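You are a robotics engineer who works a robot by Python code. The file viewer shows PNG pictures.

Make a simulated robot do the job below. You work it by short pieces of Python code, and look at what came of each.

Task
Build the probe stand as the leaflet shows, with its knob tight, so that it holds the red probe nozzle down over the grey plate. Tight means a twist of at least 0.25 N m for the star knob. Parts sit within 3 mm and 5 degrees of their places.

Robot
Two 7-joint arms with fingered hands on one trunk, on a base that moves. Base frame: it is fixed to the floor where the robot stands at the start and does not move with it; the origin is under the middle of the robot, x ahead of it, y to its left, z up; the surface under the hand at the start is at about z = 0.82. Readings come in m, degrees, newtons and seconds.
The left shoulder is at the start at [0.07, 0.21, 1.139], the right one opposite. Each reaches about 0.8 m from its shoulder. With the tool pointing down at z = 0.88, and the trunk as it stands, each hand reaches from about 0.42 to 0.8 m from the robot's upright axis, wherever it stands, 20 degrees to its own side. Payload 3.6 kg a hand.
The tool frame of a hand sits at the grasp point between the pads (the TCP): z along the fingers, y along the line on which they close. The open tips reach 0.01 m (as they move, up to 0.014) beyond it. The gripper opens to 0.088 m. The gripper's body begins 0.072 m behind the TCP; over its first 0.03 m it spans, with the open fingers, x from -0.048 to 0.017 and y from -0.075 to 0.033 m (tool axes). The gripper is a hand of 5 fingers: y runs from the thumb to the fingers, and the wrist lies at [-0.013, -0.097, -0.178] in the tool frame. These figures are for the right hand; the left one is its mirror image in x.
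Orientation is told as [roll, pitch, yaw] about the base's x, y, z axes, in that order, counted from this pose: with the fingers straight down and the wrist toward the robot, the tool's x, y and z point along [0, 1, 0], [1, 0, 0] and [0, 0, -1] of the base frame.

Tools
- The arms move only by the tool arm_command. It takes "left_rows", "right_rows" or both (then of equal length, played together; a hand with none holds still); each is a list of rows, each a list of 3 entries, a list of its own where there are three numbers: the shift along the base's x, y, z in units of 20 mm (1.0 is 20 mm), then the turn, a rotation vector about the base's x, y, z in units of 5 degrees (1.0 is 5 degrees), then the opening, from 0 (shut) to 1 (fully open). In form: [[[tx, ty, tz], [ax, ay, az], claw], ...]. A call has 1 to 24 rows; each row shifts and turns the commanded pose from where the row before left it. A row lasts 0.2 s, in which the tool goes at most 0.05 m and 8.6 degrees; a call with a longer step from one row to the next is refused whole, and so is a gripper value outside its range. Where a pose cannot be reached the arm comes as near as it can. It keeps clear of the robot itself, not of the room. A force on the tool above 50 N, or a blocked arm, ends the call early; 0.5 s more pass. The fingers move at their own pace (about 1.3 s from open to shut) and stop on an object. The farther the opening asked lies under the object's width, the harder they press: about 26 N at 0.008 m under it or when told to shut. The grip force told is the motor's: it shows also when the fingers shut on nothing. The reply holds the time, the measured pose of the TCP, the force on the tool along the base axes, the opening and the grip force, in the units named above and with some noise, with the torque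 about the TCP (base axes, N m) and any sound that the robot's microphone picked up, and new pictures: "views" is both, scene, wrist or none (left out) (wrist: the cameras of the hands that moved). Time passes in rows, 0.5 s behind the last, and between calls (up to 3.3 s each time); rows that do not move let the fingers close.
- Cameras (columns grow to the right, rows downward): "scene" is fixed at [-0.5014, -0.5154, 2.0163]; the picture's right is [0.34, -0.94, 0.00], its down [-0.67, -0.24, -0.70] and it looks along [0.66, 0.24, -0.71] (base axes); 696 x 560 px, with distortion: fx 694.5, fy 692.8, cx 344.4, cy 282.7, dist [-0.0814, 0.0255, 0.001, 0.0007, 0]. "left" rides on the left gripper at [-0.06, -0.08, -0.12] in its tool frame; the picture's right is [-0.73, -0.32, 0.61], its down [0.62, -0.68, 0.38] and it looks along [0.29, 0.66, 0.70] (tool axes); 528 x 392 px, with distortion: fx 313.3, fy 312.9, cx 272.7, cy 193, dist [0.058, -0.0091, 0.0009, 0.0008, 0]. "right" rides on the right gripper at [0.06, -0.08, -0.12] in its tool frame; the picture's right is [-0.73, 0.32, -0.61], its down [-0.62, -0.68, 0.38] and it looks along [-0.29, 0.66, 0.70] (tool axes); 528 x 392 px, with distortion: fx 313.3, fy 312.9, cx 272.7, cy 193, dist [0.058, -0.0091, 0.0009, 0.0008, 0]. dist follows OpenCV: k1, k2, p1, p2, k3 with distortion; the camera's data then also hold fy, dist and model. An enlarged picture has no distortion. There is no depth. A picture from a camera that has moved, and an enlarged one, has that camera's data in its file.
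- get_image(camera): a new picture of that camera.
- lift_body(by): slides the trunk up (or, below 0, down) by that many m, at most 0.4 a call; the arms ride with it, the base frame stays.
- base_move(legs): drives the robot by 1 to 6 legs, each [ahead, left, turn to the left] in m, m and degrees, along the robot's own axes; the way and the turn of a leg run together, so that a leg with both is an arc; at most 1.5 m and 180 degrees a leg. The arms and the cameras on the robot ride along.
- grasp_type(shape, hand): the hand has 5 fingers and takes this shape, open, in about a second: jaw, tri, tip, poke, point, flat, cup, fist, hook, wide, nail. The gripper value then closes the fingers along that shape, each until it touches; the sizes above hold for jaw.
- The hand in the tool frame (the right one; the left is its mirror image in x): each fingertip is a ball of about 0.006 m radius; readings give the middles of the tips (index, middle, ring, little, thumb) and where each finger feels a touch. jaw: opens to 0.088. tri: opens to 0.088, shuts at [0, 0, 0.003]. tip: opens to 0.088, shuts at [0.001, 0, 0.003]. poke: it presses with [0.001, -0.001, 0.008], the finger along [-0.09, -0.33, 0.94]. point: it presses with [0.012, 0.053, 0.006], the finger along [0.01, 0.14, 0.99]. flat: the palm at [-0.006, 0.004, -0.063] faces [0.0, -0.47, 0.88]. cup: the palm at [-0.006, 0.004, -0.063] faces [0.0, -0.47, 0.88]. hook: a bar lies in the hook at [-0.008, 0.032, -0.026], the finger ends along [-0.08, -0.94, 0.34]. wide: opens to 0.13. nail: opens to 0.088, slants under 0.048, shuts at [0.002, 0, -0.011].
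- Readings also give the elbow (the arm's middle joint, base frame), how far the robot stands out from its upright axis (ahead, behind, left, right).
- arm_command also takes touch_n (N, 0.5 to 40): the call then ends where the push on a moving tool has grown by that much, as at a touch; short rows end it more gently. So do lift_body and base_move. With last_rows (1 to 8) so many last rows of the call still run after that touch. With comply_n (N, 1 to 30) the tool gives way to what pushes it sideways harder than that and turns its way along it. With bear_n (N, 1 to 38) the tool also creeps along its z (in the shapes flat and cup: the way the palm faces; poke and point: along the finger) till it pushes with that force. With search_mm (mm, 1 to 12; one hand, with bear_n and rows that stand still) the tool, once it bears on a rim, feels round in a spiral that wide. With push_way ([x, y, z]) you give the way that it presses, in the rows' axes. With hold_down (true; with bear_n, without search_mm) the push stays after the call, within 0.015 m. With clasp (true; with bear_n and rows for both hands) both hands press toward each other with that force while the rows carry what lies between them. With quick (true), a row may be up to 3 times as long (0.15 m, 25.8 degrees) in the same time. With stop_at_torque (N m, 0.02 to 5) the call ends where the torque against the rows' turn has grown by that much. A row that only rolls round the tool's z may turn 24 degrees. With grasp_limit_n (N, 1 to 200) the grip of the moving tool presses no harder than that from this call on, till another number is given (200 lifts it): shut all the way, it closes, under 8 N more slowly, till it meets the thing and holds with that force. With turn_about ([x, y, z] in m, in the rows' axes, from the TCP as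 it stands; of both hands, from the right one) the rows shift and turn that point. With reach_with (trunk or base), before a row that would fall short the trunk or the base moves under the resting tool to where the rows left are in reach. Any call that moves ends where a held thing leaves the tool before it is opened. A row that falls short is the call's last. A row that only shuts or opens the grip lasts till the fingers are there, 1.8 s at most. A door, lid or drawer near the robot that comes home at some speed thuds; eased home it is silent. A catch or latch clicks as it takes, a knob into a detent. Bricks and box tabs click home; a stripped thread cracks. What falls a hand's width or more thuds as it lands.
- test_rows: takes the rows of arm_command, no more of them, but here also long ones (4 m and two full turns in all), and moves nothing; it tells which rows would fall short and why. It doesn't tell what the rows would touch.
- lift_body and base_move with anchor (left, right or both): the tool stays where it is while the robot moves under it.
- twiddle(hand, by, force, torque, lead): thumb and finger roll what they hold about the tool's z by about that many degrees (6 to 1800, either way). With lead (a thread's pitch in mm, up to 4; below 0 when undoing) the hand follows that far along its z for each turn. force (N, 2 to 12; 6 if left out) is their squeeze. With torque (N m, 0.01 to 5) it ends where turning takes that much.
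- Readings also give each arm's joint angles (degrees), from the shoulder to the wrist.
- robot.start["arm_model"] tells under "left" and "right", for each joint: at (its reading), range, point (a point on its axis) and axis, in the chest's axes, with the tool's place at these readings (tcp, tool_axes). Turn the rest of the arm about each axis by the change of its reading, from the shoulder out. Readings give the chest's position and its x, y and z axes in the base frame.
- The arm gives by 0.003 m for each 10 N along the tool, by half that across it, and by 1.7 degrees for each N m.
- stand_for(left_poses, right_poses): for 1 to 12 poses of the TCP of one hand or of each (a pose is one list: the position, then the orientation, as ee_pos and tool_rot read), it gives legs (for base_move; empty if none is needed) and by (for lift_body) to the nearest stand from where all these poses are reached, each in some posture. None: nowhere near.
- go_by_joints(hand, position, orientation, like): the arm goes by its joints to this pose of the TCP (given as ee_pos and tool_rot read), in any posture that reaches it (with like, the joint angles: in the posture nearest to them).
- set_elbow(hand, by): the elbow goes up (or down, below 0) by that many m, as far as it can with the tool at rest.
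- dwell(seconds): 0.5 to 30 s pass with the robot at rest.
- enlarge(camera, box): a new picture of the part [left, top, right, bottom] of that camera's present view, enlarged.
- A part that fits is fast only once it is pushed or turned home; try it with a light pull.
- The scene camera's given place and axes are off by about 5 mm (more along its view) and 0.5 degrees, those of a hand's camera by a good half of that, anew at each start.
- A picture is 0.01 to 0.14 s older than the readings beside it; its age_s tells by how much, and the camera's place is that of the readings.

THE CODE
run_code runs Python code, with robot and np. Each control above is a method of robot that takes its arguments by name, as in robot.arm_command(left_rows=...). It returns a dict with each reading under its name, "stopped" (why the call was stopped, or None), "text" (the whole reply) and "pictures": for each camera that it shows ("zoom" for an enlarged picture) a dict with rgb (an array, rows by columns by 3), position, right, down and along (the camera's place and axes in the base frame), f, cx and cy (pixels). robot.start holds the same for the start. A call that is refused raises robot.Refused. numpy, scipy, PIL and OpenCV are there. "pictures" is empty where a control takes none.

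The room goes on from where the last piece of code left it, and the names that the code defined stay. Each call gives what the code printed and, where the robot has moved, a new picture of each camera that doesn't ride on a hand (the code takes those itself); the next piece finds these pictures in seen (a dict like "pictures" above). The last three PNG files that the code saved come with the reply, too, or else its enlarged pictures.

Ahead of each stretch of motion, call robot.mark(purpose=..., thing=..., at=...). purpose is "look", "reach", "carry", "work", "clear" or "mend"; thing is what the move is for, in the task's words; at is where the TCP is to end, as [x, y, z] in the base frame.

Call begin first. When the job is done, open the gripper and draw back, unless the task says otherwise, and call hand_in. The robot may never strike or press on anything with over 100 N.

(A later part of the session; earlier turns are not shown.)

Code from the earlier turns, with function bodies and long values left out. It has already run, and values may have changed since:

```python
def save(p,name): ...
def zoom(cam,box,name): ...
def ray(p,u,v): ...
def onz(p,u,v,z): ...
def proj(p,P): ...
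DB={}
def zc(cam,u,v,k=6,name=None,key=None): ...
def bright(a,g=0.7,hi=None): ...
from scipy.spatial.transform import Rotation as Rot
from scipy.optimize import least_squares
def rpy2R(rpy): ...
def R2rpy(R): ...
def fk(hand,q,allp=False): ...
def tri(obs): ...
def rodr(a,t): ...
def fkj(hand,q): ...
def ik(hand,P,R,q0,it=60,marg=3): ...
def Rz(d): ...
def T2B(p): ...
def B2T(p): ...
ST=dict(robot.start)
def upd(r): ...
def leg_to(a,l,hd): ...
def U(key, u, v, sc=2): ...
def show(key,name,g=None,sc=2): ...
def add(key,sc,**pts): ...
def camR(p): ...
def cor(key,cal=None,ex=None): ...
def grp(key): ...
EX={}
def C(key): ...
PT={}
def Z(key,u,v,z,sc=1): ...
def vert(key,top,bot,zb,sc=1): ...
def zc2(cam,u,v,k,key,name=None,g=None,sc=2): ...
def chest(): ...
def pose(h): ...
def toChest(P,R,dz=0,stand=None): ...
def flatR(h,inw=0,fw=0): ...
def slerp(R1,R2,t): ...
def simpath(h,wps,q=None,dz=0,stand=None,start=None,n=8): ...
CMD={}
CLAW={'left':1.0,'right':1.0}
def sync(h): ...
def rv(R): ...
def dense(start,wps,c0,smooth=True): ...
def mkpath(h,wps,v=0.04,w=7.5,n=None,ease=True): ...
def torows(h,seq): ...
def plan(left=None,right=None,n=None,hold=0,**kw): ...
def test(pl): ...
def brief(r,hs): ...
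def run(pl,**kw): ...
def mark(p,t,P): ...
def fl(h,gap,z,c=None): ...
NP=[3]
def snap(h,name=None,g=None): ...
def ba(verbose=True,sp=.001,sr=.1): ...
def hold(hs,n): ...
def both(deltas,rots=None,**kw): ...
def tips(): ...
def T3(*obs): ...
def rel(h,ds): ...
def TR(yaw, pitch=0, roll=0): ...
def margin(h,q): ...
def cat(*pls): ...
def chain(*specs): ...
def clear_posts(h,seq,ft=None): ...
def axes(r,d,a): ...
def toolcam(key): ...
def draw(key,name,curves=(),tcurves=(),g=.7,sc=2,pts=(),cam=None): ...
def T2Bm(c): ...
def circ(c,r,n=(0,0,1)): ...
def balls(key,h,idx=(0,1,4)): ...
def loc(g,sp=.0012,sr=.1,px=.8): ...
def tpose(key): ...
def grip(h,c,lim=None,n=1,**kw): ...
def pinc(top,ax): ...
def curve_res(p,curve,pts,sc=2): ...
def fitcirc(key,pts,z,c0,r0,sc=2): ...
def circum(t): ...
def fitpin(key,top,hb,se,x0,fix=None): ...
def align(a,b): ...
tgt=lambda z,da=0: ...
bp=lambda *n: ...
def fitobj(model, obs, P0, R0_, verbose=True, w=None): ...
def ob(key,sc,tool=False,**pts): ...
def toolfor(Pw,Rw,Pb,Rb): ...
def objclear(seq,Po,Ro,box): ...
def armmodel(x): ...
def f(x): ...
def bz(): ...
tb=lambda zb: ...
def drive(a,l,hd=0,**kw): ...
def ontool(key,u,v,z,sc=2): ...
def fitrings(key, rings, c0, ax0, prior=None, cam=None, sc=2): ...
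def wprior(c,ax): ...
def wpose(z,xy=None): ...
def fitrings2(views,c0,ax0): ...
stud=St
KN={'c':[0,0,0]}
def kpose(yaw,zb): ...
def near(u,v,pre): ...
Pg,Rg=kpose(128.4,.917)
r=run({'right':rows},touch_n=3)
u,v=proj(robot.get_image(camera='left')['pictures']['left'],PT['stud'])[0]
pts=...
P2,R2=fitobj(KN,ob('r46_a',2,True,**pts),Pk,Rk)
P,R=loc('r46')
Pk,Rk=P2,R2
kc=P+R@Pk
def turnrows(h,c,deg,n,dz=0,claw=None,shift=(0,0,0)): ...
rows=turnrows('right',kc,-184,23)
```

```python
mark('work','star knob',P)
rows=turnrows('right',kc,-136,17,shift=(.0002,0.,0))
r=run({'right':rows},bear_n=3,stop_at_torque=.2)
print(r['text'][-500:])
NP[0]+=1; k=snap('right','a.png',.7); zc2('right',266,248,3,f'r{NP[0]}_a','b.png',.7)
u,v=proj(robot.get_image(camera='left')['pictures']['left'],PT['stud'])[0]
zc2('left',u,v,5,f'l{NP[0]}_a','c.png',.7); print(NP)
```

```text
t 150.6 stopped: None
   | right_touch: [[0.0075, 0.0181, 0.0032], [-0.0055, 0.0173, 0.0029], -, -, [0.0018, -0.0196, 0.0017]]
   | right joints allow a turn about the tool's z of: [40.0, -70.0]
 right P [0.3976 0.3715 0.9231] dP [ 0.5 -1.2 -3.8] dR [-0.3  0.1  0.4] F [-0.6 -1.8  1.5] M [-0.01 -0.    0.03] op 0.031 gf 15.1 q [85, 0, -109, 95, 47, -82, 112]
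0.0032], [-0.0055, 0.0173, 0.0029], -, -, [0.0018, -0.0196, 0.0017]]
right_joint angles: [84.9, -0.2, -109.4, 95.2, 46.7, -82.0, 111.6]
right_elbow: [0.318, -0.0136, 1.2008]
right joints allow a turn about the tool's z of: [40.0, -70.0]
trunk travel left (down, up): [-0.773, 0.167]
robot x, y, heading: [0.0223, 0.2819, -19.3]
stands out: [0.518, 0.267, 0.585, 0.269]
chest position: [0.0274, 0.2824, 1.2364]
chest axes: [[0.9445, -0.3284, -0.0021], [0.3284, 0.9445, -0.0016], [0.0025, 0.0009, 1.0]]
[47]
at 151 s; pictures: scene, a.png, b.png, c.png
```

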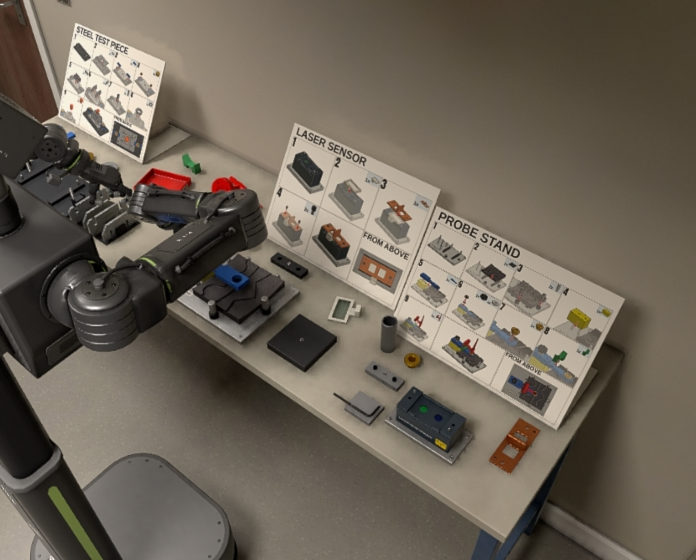

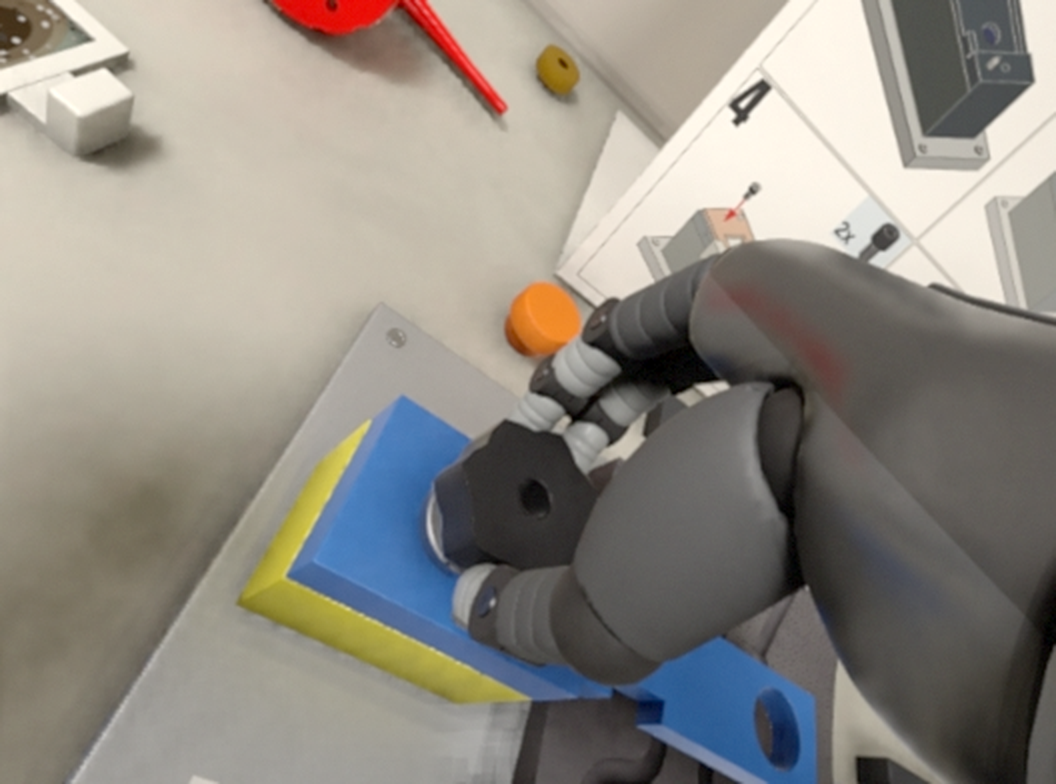

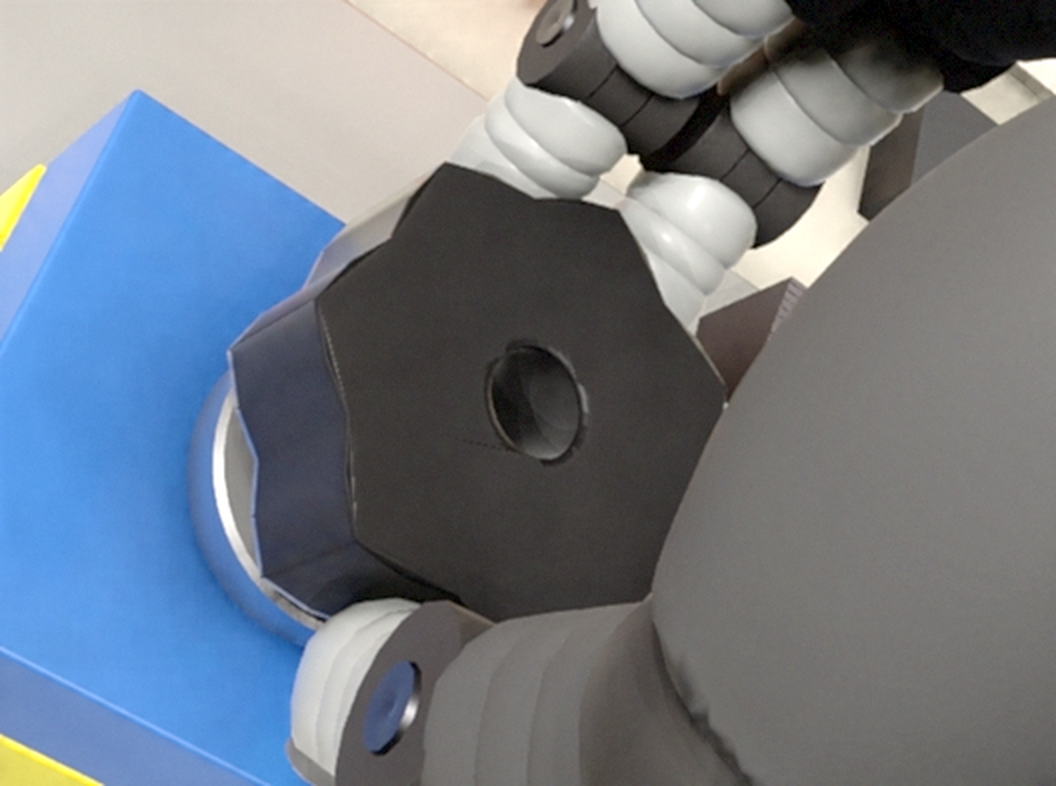

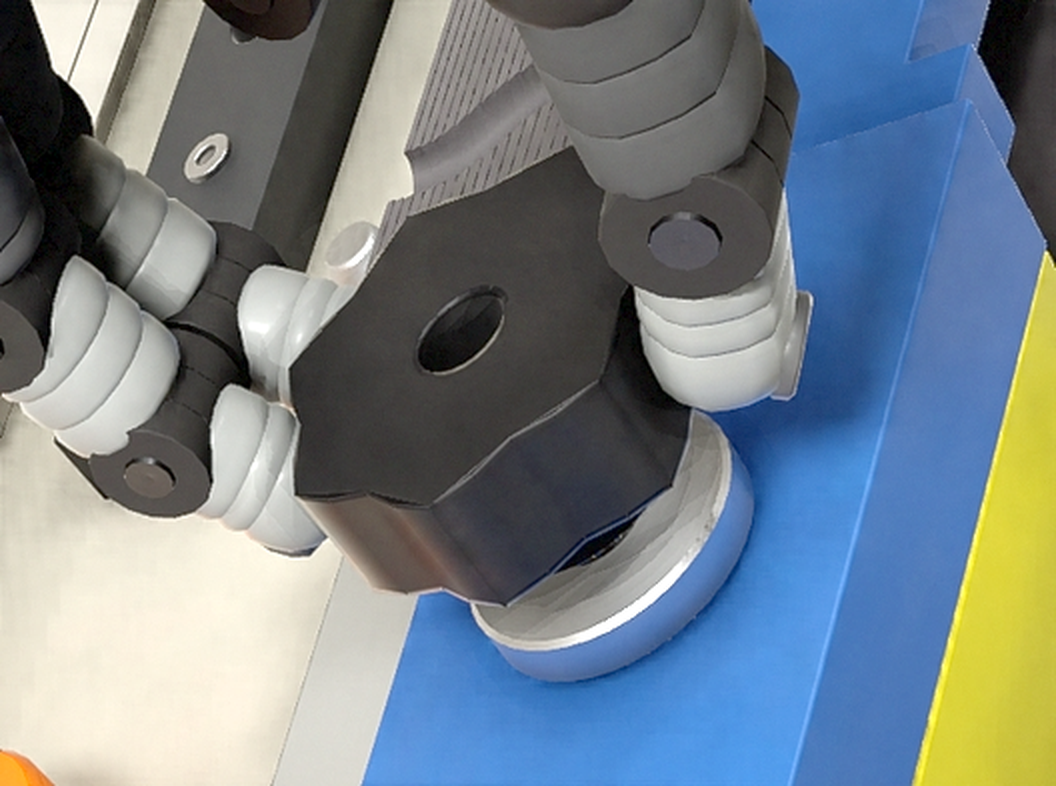

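```python
add('r47_full',2,sFL=(396,338))
P,R=pose('right'); Rw=R@Rk; Pw=P+R@Pk
def knobfit(obs_list,P0,yaw0):
    # obs_list: (key,sc,kind,(u,v)); knob upright on the stud; fit x,y,z,yaw
    def f(x):
        Q=Rz(x[3]); r=[]
        for key,sc,kind,q in obs_list:
            c=np.array([(proj(C(key),T2B(x[:3]+Q@np.array(KN[n])))[0]+.5)*sc-.5 for n in KN if n.startswith(kind)])
            d=c-np.array(q); r.append(d[np.argmin(np.linalg.norm(d,axis=1))]/sc)
        return np.concatenate(r+[(x[:2]-stud[:2])/.0004])
    best=min([least_squares(f,np.r_[P0,y],x_scale=[1e-3]*3+[1]) for y in yaw0+np.arange(0,51,10)],key=lambda s:s.cost)
    print('knob',best.x.round(4),'yaw mod',round(best.x[3]%(360/7),1),'res',np.linalg.norm(best.fun[:-2].reshape(-1,2),axis=1).round(1))
    return best.x
print(Pw, np.degrees(np.arctan2(Rw[1,0],Rw[0,0])))
add('l47_a',2); 
x=knobfit([('l47_a',2,'c',(462,330))]+[('l47_a',2,'t',q) for q in [(430,507),(600,382),(296,497),(290,368)]]+[('l47_a',2,'b',q) for q in [(505,605),(672,487),(375,590)]],Pw,0)
print([ (n,Z('l47_a',u,v,.8955,2)) for n,u,v in [('NR',970,99)]], [k for k in EX if k.startswith('l4')])
Q=Rz(x[3]); ring=lambda r,z,c=stud:np.array([[c[0]+r*np.cos(t),c[1]+r*np.sin(t),z] for t in np.linspace(0,6.3,50)])
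draw('l47_a','a.png',curves=[np.array([x[:3]+Q@np.array(KN[f'{k}{i%7}']) for i in range(8)]) for k in 'tb']+[ring(.014,.9015),ring(.008,x[2]-.022)])
draw('l45_a','b.png',curves=[ring(.014,.9015),ring(.003,.9137)])
```

```text
[0.3975 0.3725 0.9265] -6.562459547183205
knob [ 0.3965  0.3732  0.9283 45.7907] yaw mod 45.8 res [1.  0.8 1.6 1.1 0.5 1.6 0.5 0.9]
[('NR', array([0.3726, 0.3246, 0.8955]))] ['l40']
at 151 s; pictures: a.png, b.png
```

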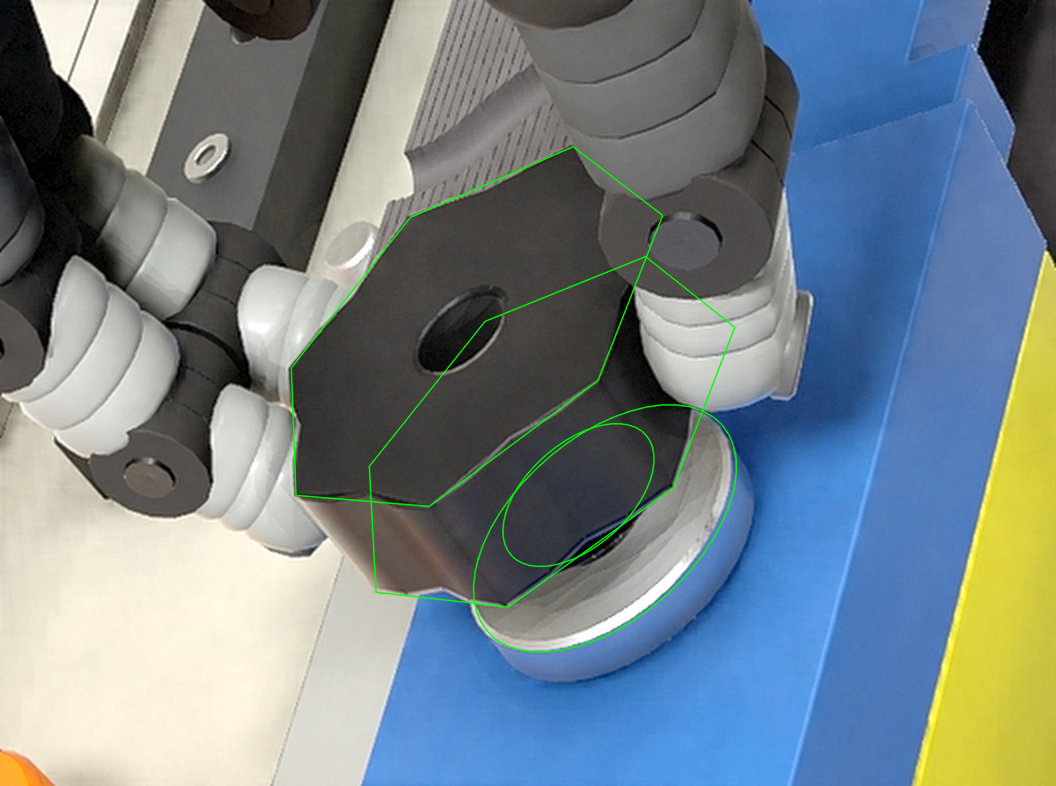

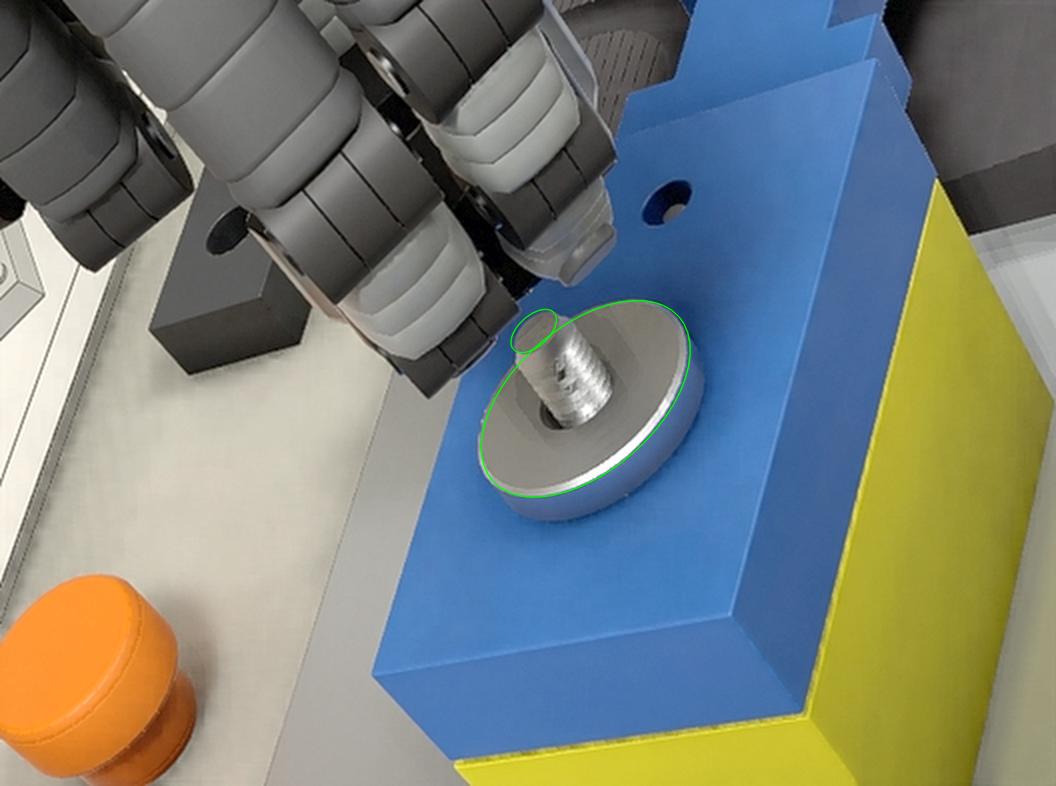

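```python
mark('work','star knob',pose('right')[0])
r=upd(robot.grasp_type(shape='tip',hand='right')); brief(r,['right']); print(ST['right_fingertips'])
def lpic(name='c.png'):
    NP[0]+=1
    zc2('left',322,61,5,f'l{NP[0]}_a',name,.7); print('idx',NP)
lpic('a.png')
r=upd(robot.twiddle(hand='right',by=360,lead=1.25,force=6,torque=.2)); brief(r,['right']); print(r['text'][-700:])
sync('right')
lpic('b.png'); snap('right','c.png',.7)
```

```text
t 151.5 stopped: None
 right P [0.3975 0.372  0.9228] dP [ 0.3 -0.7 -4.1] dR [-0.3  0.4  0.5] F [0.9 1.1 0.7] M [-0.01 -0.01  0.  ] op 0.0822 gf 0.0 q [86, -1, -110, 95, 48, -81, 112]
[[0.0009, 0.0484, 0.0015], [-0.0081, -0.002, -0.0341], [-0.0215, -0.0055, -0.0489], [-0.0302, -0.007, -0.0533], [0.0004, -0.0482, 0.0017]]
idx [48]
t 177.2 stopped: None
   | left_mean force: [-0.12, 0.04, -0.05]
   | right_mean force: [0.08, -0.07, 0.15]
   | fingers rolled: 360.0
   | strokes: 11
 right P [0.397  0.3729 0.9217] dP [-0.1  0.2 -5.2] dR [-0.1  0.2  0.4] F [ 0.  -0.4 -0.1] M [0.   0.02 0.01] op 0.0394 gf 0.1 q [86, 0, -110, 95, 48, -81, 112]
-0.1]
right_mean force: [0.08, -0.07, 0.15]
right_torque: [0.01, 0.02, 0.01]
right_opening: 0.0394
right_grasp_force: 0.1
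right_shape: tip
right_fingertips: [[0.0057, 0.0275, 0.0043], [-0.0073, -0.0024, -0.0421], [-0.0207, -0.0063, -0.047], [-0.0301, -0.0075, -0.0514], [-0.0049, -0.0284, 0.0031]]
right_joint angles: [85.8, -0.5, -110.5, 95.2, 47.5, -81.1, 112.5]
right_elbow: [0.3195, -0.0117, 1.2058]
trunk travel left (down, up): [-0.773, 0.167]
robot x, y, heading: [0.0222, 0.2819, -19.3]
stands out: [0.511, 0.267, 0.585, 0.269]
chest position: [0.0274, 0.282, 1.2358]
chest axes: [[0.9446, -0.3284, -0.0024], [0.3283, 0.9446, -0.0018], [0.0028, 0.0009, 1.0]]
fingers rolled: 360.0
strokes: 11
idx [49]
at 177 s; pictures: scene, a.png, b.png, c.png
```

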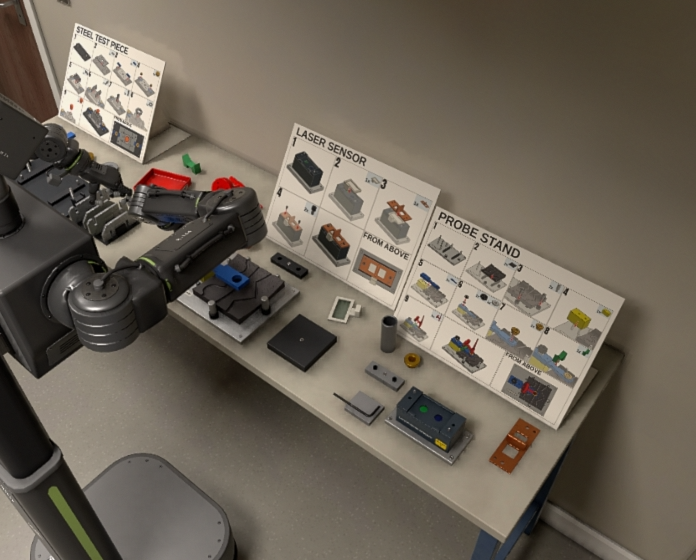

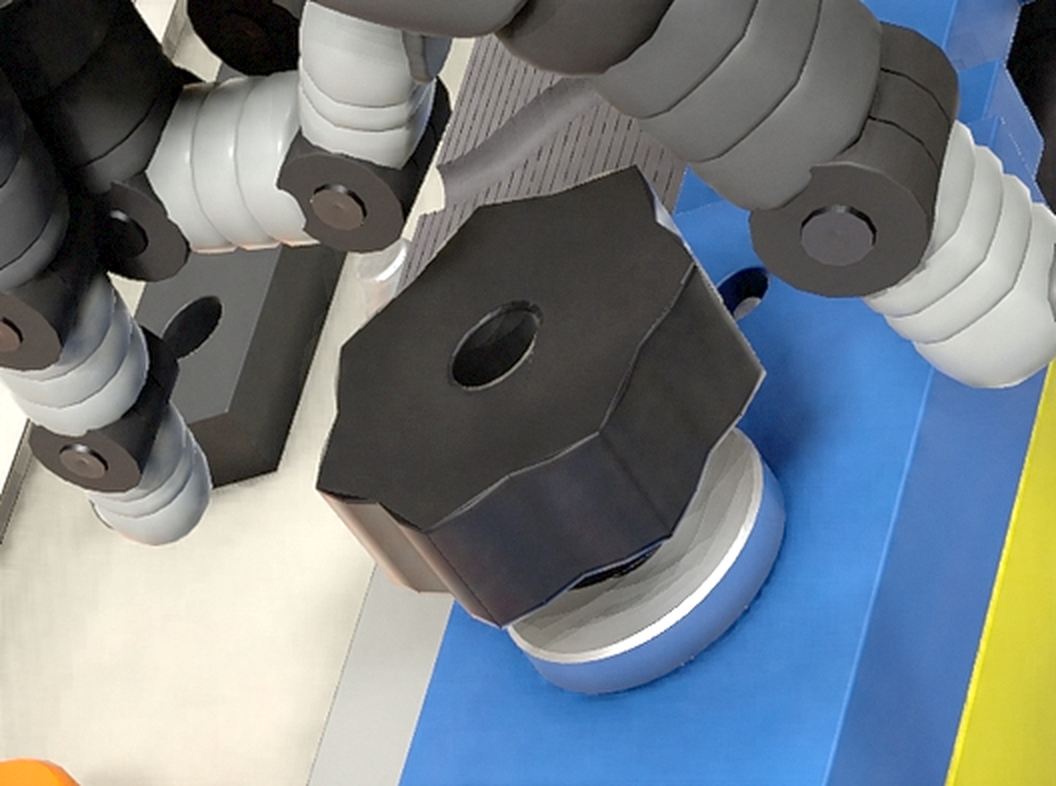

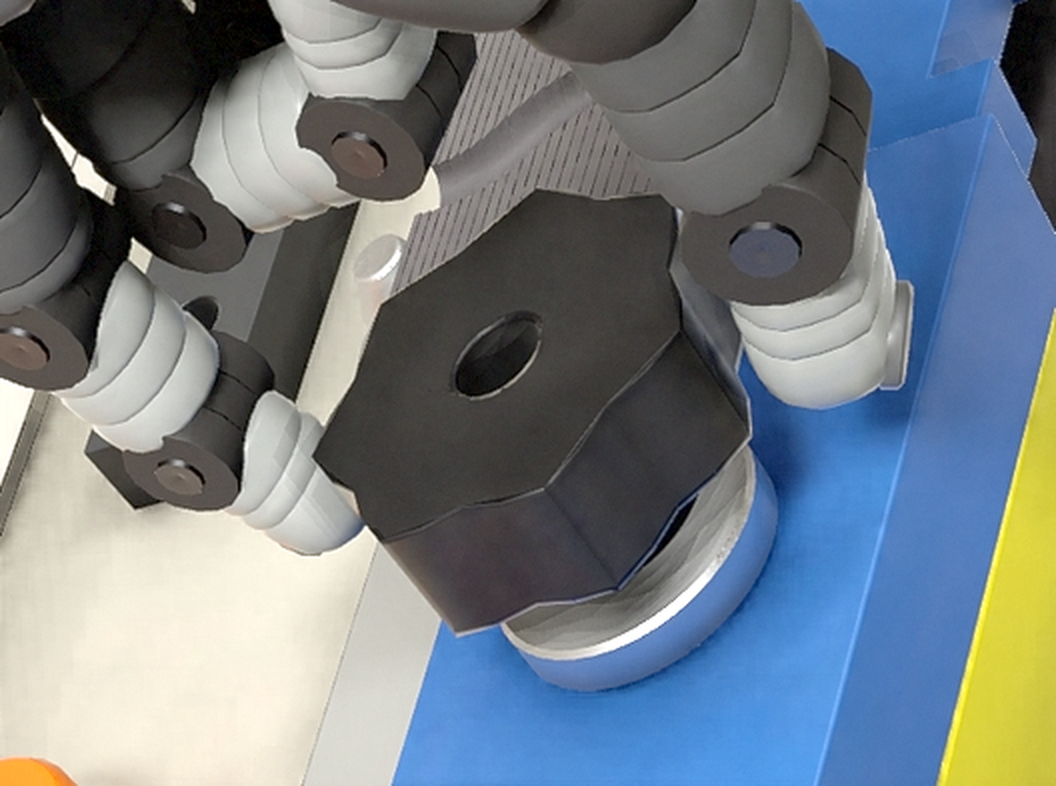

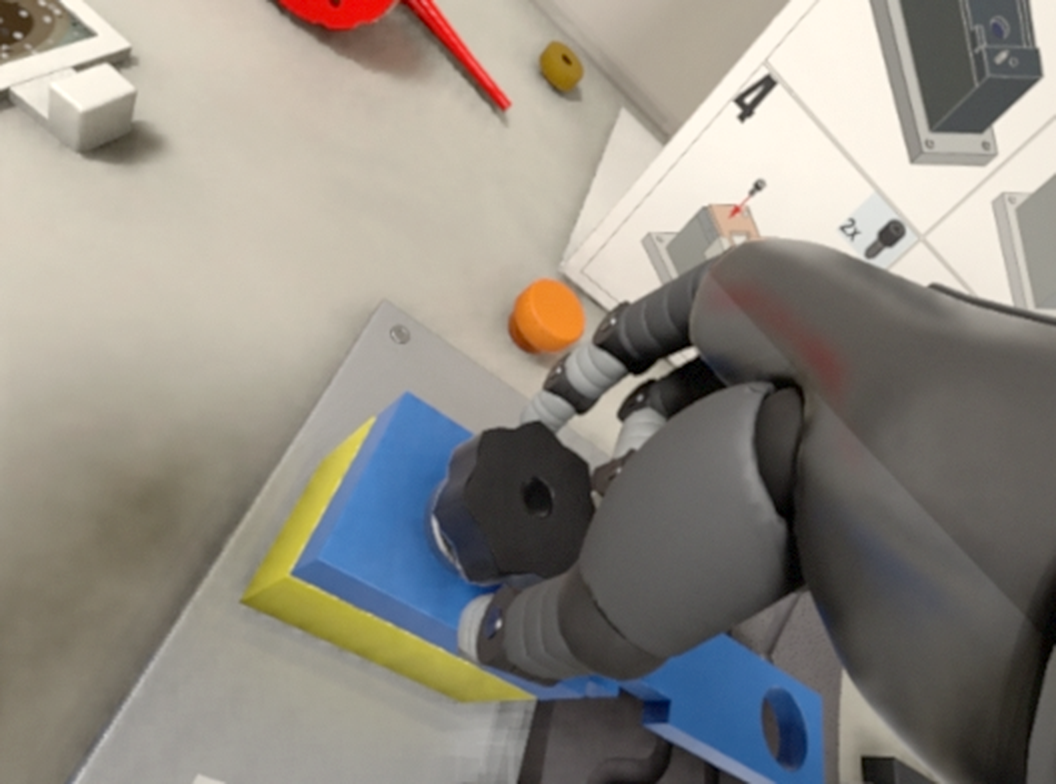

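```python
PT['aNR']=T2B(np.array([.3723,.3259,.8955]))
print(B2T(PT['pB1']),B2T(PT['pB2']),B2T(PT['pL2']))
for k,uvs in [('l48_a',dict(pL2=(383,262))),('l49_a',dict(pL2=(378,259),aNR=(991,116))),('l47_a',dict(pL2=(352,246),aNR=(970,99)))]:
    for n,(u,v) in uvs.items(): print(k,n,((proj(C(k),PT[n])[0]+.5)*2-.5).round(),(u,v))
x=knobfit([('l48_a',2,'c',(496,344))]+[('l48_a',2,'t',q) for q in [(425,532),(600,430),(318,487),(342,346),(477,207),(637,166),(697,262)]]+[('l48_a',2,'b',q) for q in [(501,628),(670,536),(765,371)]],Pw,0)
x=knobfit([('l49_a',2,'c',(497,356))]+[('l49_a',2,'t',q) for q in [(382,542),(546,487),(315,455),(385,298),(537,188),(681,329)]]+[('l49_a',2,'b',q) for q in [(456,636),(618,589),(750,437)]],Pw,0)
```

```text
[0.4786 0.2809 0.8669] [0.4792 0.1852 0.8666] [0.4469 0.3143 0.8667]
l48_a pL2 [530. 408.] (383, 262)
l49_a pL2 [521. 402.] (378, 259)
l49_a aNR [994. 118.] (991, 116)
l47_a pL2 [493. 397.] (352, 246)
l47_a aNR [970. 109.] (970, 99)
knob [ 0.3967  0.3737  0.929  34.4921] yaw mod 34.5 res [1.2 1.6 1.3 0.5 0.5 1.2 0.8 1.7 1.6 1.3 1. ]
knob [ 0.3968  0.3738  0.9266 68.3042] yaw mod 16.9 res [0.7 2.  1.3 0.5 2.6 1.1 0.9 1.4 0.6 0.4]
at 177 s; pictures: none, as the robot has not moved
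```

```python
mark('work','star knob',pose('right')[0]-np.array([0,0,.003]))
r=upd(robot.twiddle(hand='right',by=900,lead=1.8,force=6,torque=.35)); brief(r,['right']); print(r['text'][-500:])
sync('right')
lpic('b.png'); snap('right','c.png',.7)
```

```text
t 252.0 stopped: None
   | left_mean force: [0.01, 0.19, -0.11]
   | right_mean force: [-1.67, -1.09, 0.07]
   | fingers rolled: 812.0
   | strokes: 22
 right P [0.3876 0.3622 0.916 ] dP [ -9.4 -10.7  -5.7] dR [ -0.6   0.2 -19.9] F [1.  0.5 0.3] M [ 0.02  0.01 -0.01] op 0.0453 gf 0.1 q [96, -10, -122, 91, 66, -81, 134]
.0027, -0.0399], [-0.0207, -0.0063, -0.047], [-0.0301, -0.0075, -0.0514], [0.0, -0.0304, 0.0021]]
right_joint angles: [96.3, -10.3, -121.6, 91.2, 66.2, -80.7, 134.4]
right_elbow: [0.3258, 0.0357, 1.2509]
trunk travel left (down, up): [-0.771, 0.169]
robot x, y, heading: [0.0223, 0.2819, -19.3]
stands out: [0.503, 0.267, 0.586, 0.27]
chest position: [0.0274, 0.2814, 1.2325]
chest axes: [[0.9445, -0.3284, -0.0023], [0.3284, 0.9445, -0.0019], [0.0028, 0.0011, 1.0]]
fingers rolled: 812.0
strokes: 22
idx [50]
at 252 s; pictures: scene, b.png, c.png
```

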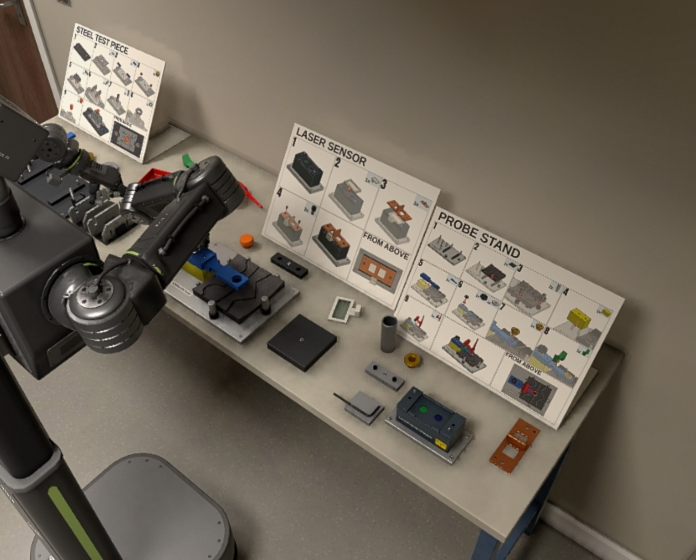

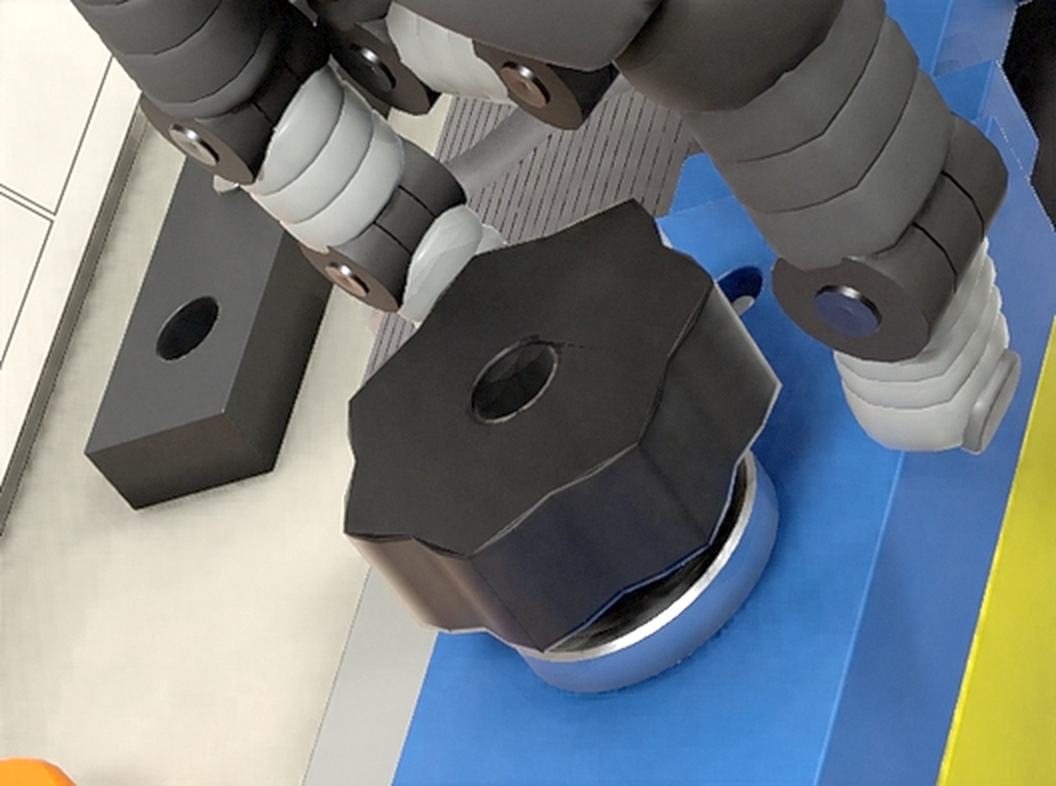

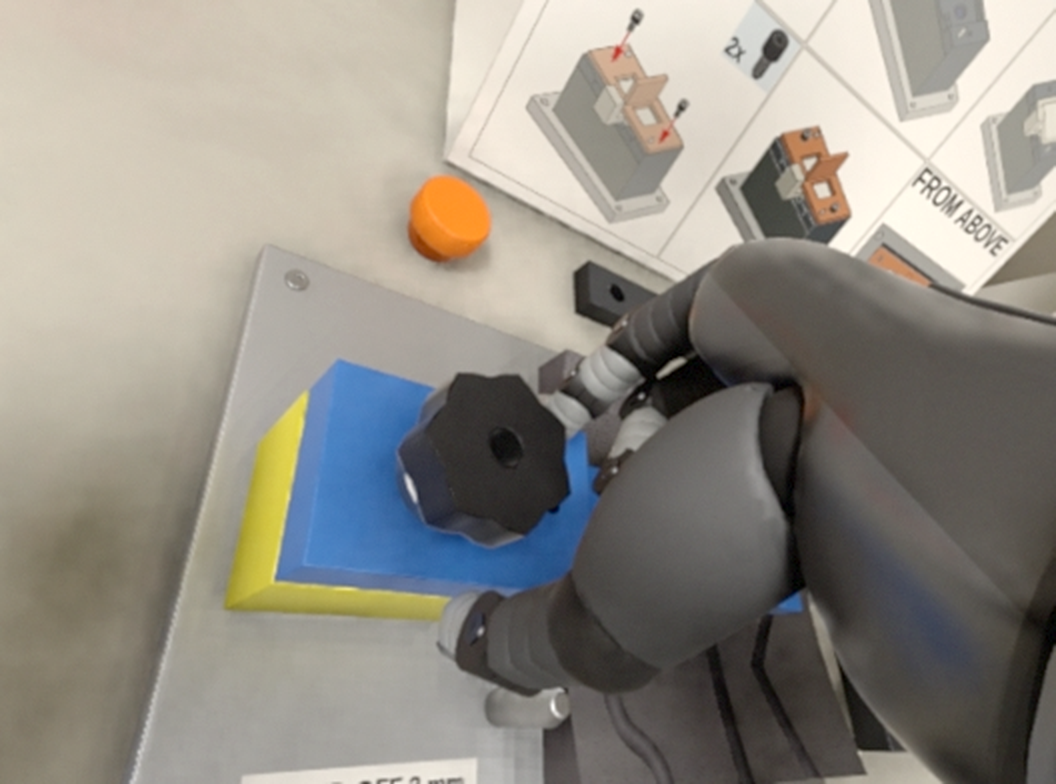

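```python
print(r['text']); print({k:v for k,v in r.items() if k not in ('text','pictures') and not k.startswith('left') and not k.startswith('right')})
x=knobfit([('l50_a',2,'c',(515,381))]+[('l50_a',2,'t',q) for q in [(470,557),(640,443),(345,533),(350,401),(475,254),(634,199),(714,279)]]+[('l50_a',2,'b',q) for q in [(545,650),(711,543),(781,384),(421,627)]],Pw,0)
print([j['range'] for j in robot.start['arm_model']['right']['joints']] if 'joints' in robot.start['arm_model']['right'] else robot.start['arm_model']['right'])
```

```text
clock: 252.0
left_ee_pos: [0.494, 0.4247, 0.9799]
left_tool_rot: [-0.2, -0.2, -64.0]
left_force: [0.5, 0.2, 0.7]
left_mean force: [0.01, 0.19, -0.11]
left_torque: [-0.01, -0.04, 0.01]
left_opening: 0.0402
left_grasp_force: 0.1
left_shape: nail
left_fingertips: [[-0.001, 0.026, -0.01], [0.008, -0.0032, -0.0405], [0.0211, -0.0071, -0.0456], [0.0311, -0.0075, -0.0524], [0.0004, -0.0272, -0.0109]]
left_joint angles: [108.5, 91.3, -123.4, 127.8, 87.1, -41.8, -10.7]
left_elbow: [0.2825, 0.7395, 1.2234]
right_ee_pos: [0.4844, 0.2163, 0.916]
right_tool_rot: [-0.1, 0.6, -44.4]
right_force: [1.1, 0.1, 0.3]
right_mean force: [-1.67, -1.09, 0.07]
right_torque: [0.02, 0.0, -0.01]
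right_opening: 0.0453
right_grasp_force: 0.1
right_shape: tip
right_fingertips: [[0.0001, 0.0294, 0.0028], [-0.0063, -0.0027, -0.0399], [-0.0207, -0.0063, -0.047], [-0.0301, -0.0075, -0.0514], [0.0, -0.0304, 0.0021]]
right_joint angles: [96.3, -10.3, -121.6, 91.2, 66.2, -80.7, 134.4]
right_elbow: [0.3258, 0.0357, 1.2509]
trunk travel left (down, up): [-0.771, 0.169]
robot x, y, heading: [0.0223, 0.2819, -19.3]
stands out: [0.503, 0.267, 0.586, 0.27]
chest position: [0.0274, 0.2814, 1.2325]
chest axes: [[0.9445, -0.3284, -0.0023], [0.3284, 0.9445, -0.0019], [0.0028, 0.0011, 1.0]]
fingers rolled: 812.0
strokes: 22
{'stopped': None, 'clock': 252.0, 'trunk travel left (down, up)': [-0.771, 0.169], 'robot x, y, heading': [0.0223, 0.2819, -19.3], 'stands out': [0.503, 0.267, 0.586, 0.27], 'chest position': [0.0274, 0.2814, 1.2325], 'chest axes': [[0.9445, -0.3284, -0.0023], [0.3284, 0.9445, -0.0019], [0.0028, 0.0011, 1.0]], 'fingers rolled': 812.0, 'strokes': 22}
knob [ 0.3968  0.374   0.9236 41.8526] yaw mod 41.9 res [0.6 1.1 1.3 1.1 0.8 1.7 0.2 1.1 0.9 0.9 0.9 1.6]
{'at': [127.57, 57.14, -100.33, 114.87, 86.03, -80.94, 58.05], 'range': [[-66.0, 170.0], [-23.0, 147.0], [-147.0, 147.0], [2.0, 144.0], [-164.0, 164.0], [-81.0, 81.0], [-172.0, 172.0]], 'point': [[0.0671, -0.1424, 0.0003], [0.0671, -0.2103, 0.0003], [0.1066, -0.2876, 0.0309], [0.221, -0.4524, 0.1127], [0.2894, -0.39, 0.1437], [0.3908, -0.2242, 0.1814], [0.4241, -0.2242, 0.1376]], 'axis': [[0.0, -1.0, 0.0], [0.6118, 0.0, -0.791], [0.4292, -0.84, 0.3319], [-0.4828, 0.0973, 0.8703], [0.5121, 0.8376, 0.1904], [0.6753, -0.5296, 0.5133], [0.6048, -0.0006, -0.7963]], 'slides': [False, False, False, False, False, False, False], 'tcp': [0.4883, -0.2117, 0.004], 'tool_axes': [[0.0008, 1.0, -0.0002], [1.0, -0.0008, 0.0038],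 [0.0038, -0.0002, -1.0]]}
at 252 s; pictures: none, as the robot has not moved
```

```python
CLAW['right']=.0453/.088
Pk=np.array([.001,.0002,-.0045]); Rk=np.array([[0,1,0],[1,0,0],[0,0,-1.]])
Pg,Rg=kpose(41.9,.9016); print(Pg)
off=np.array([0,0,-.001])
mark('reach','star knob',Pg)
pl=plan(right=[(np.array([.392,.367,.927]),TR(-15),.7),(Pg+[0,0,.016],Rg,.8)],w=8.4)
r=run(pl)
r=upd(robot.grasp_type(shape='tri',hand='right')); CLAW['right']=1.
r=run({'right':[(Pg+off+[0,0,.010],Rg,.85),(Pg+off+[0,0,.003],Rg,.7),(Pg+off,Rg,.58)]})
lpic('b.png'); snap('right','c.png',.7)
```

```text
[0.3972 0.3725 0.9191]
t 254.6 stopped: None
   | right joints allow a turn about the tool's z of: [90.0, -20.0]
 right P [0.3984 0.3722 0.9341] dP [ 1.2 -0.3 -1. ] dR [-0.1 -0.3 -0.1] F [-0.6  0.5 -0.3] M [-0.04 -0.04  0.01] op 0.0695 gf 0.1 q [93, 9, -117, 101, 47, -45, 75]
t 256.7 stopped: None
   | right joints allow a turn about the tool's z of: [90.0, -20.0]
 right P [0.3977 0.3718 0.9174] dP [ 0.5 -0.7 -0.7] dR [-0.  -0.1 -0.2] F [0.9 0.8 0.5] M [-0.02 -0.01  0.01] op 0.0504 gf 0.0 q [91, 9, -118, 100, 44, -45, 75]
idx [51]
at 257 s; pictures: scene, b.png, c.png
```

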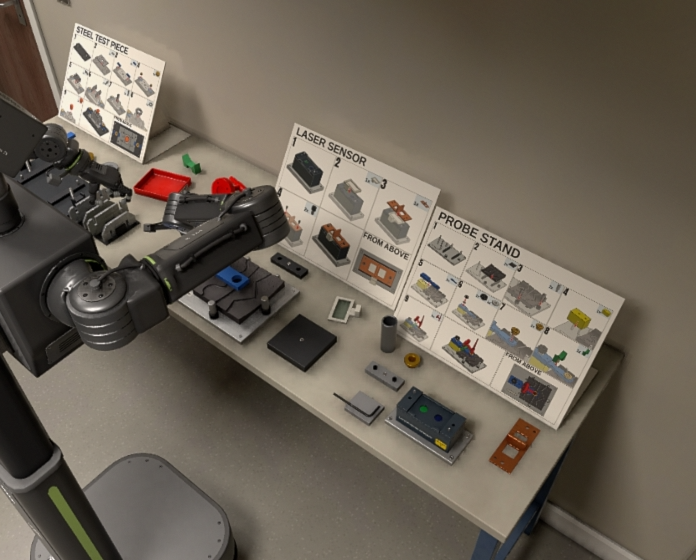

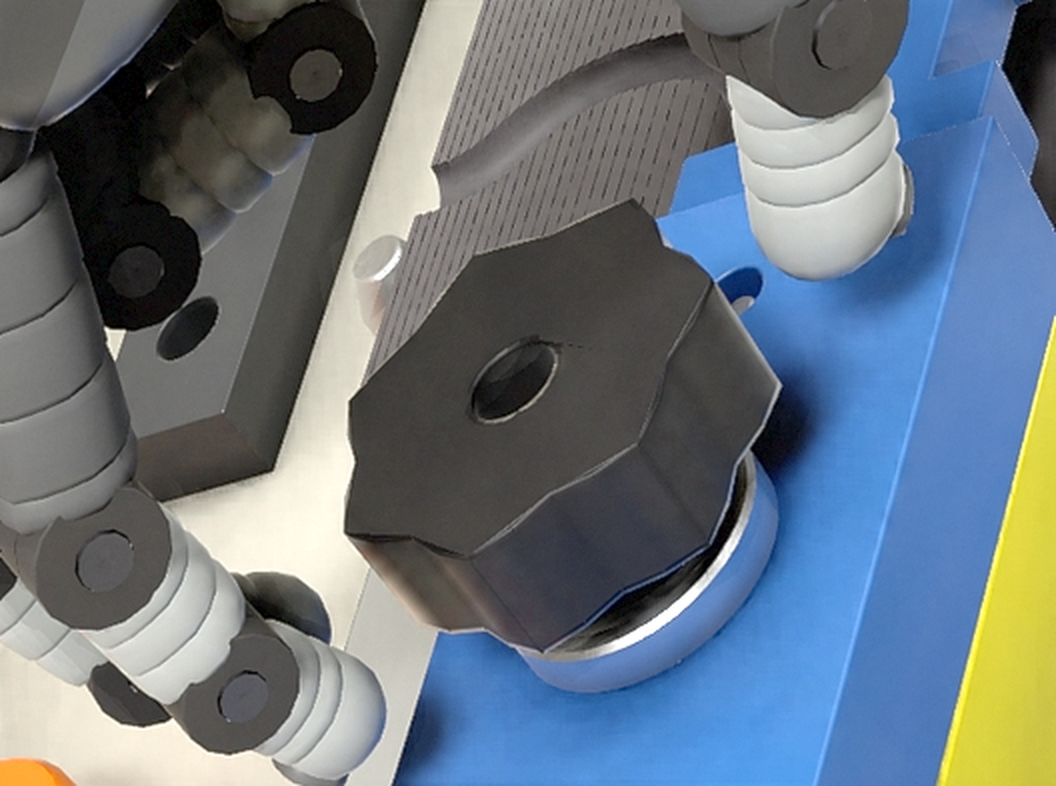

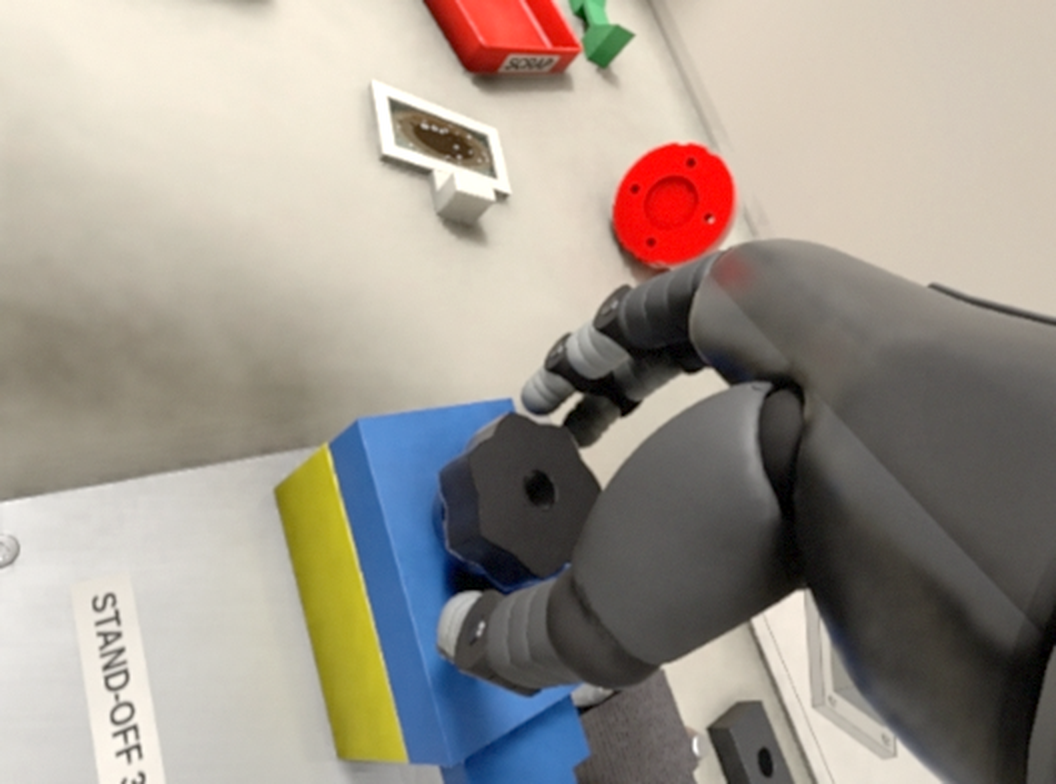

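```python
P,R=CMD['right']; P=P+R@np.array([.0006,.0005,0])
r=run({'right':[(P,R,0.)]},grasp_limit_n=26); r=run(hold(['right'],2)); print(ST['right_fingertips'], ST['right_torque'])
M0=np.array(ST['right_torque'])
mark('work','star knob',P)
kc=P+R@Pk
r=run({'right':turnrows('right',kc,-30,24)},stop_at_torque=.32); print(r['text'][-900:])
lpic('b.png')
```

```text
t 258.3 stopped: None
   | right_touch: [[0.0076, 0.0189, 0.0027], [-0.007, 0.0173, 0.0032], -, -, [-0.0004, -0.0184, 0.0019]]
   | right joints allow a turn about the tool's z of: [90.0, -20.0]
 right P [0.3974 0.3736 0.9172] dP [ 0.2  0.3 -0.9] dR [-0.  -0.1 -0.2] F [-0.8 -0.6 -0.3] M [-0.02  0.02  0.01] op 0.0305 gf 17.4 q [91, 9, -118, 100, 45, -45, 75]
t 258.9 stopped: None
   | left_mean force: [-0.02, 0.37, 0.21]
   | right_mean force: [0.53, -0.71, 0.0]
   | right_touch: [[0.0067, 0.0194, 0.0026], [-0.0073, 0.0176, 0.0029], -, -, [-0.0002, -0.0191, 0.0021]]
   | right joints allow a turn about the tool's z of: [90.0, -20.0]
 right P [0.3974 0.3735 0.9173] dP [ 0.2  0.2 -0.8] dR [-0.  -0.1 -0.3] F [ 1.  -0.4  0.6] M [-0.01  0.01 -0.04] op 0.03 gf 18.4 q [91, 9, -118, 100, 45, -45, 75]
[[0.0073, 0.0227, 0.0028], [-0.0085, 0.0212, 0.0031], [-0.0211, -0.0057, -0.0535], [-0.031, -0.0062, -0.0575], [-0.0011, -0.0236, 0.0018]] [-0.01, 0.01, -0.04]
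t 261.8 stopped: stopped in row 10 (right hand): the torque grew by the amount asked; the commanded pose is now the measured one
   | right_touch: [[0.0066, 0.019, 0.0034], [-0.0086, 0.0179, 0.0027], -, -, [-0.0009, -0.019, 0.0022]]
   | right joints allow a turn about the tool's z of: [80.0, -30.0]
   | stopped in row 10 (right hand): the torque grew by the amount asked; the commanded pose is now the measured one
 right P [0.3969 0.3738 0.9173] dP [ 0.2  0.6 -0.8] dR [ 0.2  0.1 20.4] F [ 2.7 -0.4  0.1] M [0.02 0.02 0.3 ] op 0.0262 gf 26.2 q [89, 8, -115, 100, 43, -53, 84]
1.2, 0.1]
right_torque: [0.02, 0.01, 0.3]
right_opening: 0.0262
right_grasp_force: 26.2
right_shape: tri
right_fingertips: [[0.0073, 0.0227, 0.0028], [-0.0082, 0.0217, 0.003], [-0.0206, -0.0044, -0.0552], [-0.0318, -0.0055, -0.059], [-0.0015, -0.0225, 0.0025]]
right_touch: [[0.0066, 0.019, 0.0034], [-0.0086, 0.0179, 0.0027], -, -, [-0.0009, -0.019, 0.0022]]
right_joint angles: [88.9, 8.1, -115.4, 100.5, 42.7, -53.2, 83.5]
right_elbow: [0.3055, -0.061, 1.2211]
right joints allow a turn about the tool's z of: [80.0, -30.0]
trunk travel left (down, up): [-0.775, 0.165]
robot x, y, heading: [0.0223, 0.2819, -19.3]
stands out: [0.518, 0.267, 0.585, 0.288]
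chest position: [0.0277, 0.281, 1.2388]
chest axes: [[0.9445, -0.3284, -0.003], [0.3284, 0.9445, -0.0015], [0.0034, 0.0004, 1.0]]
stopped in row 10 (right hand): the torque grew by the amount asked; the commanded pose is now the measured one
idx [52]
at 262 s; pictures: scene, b.png
```

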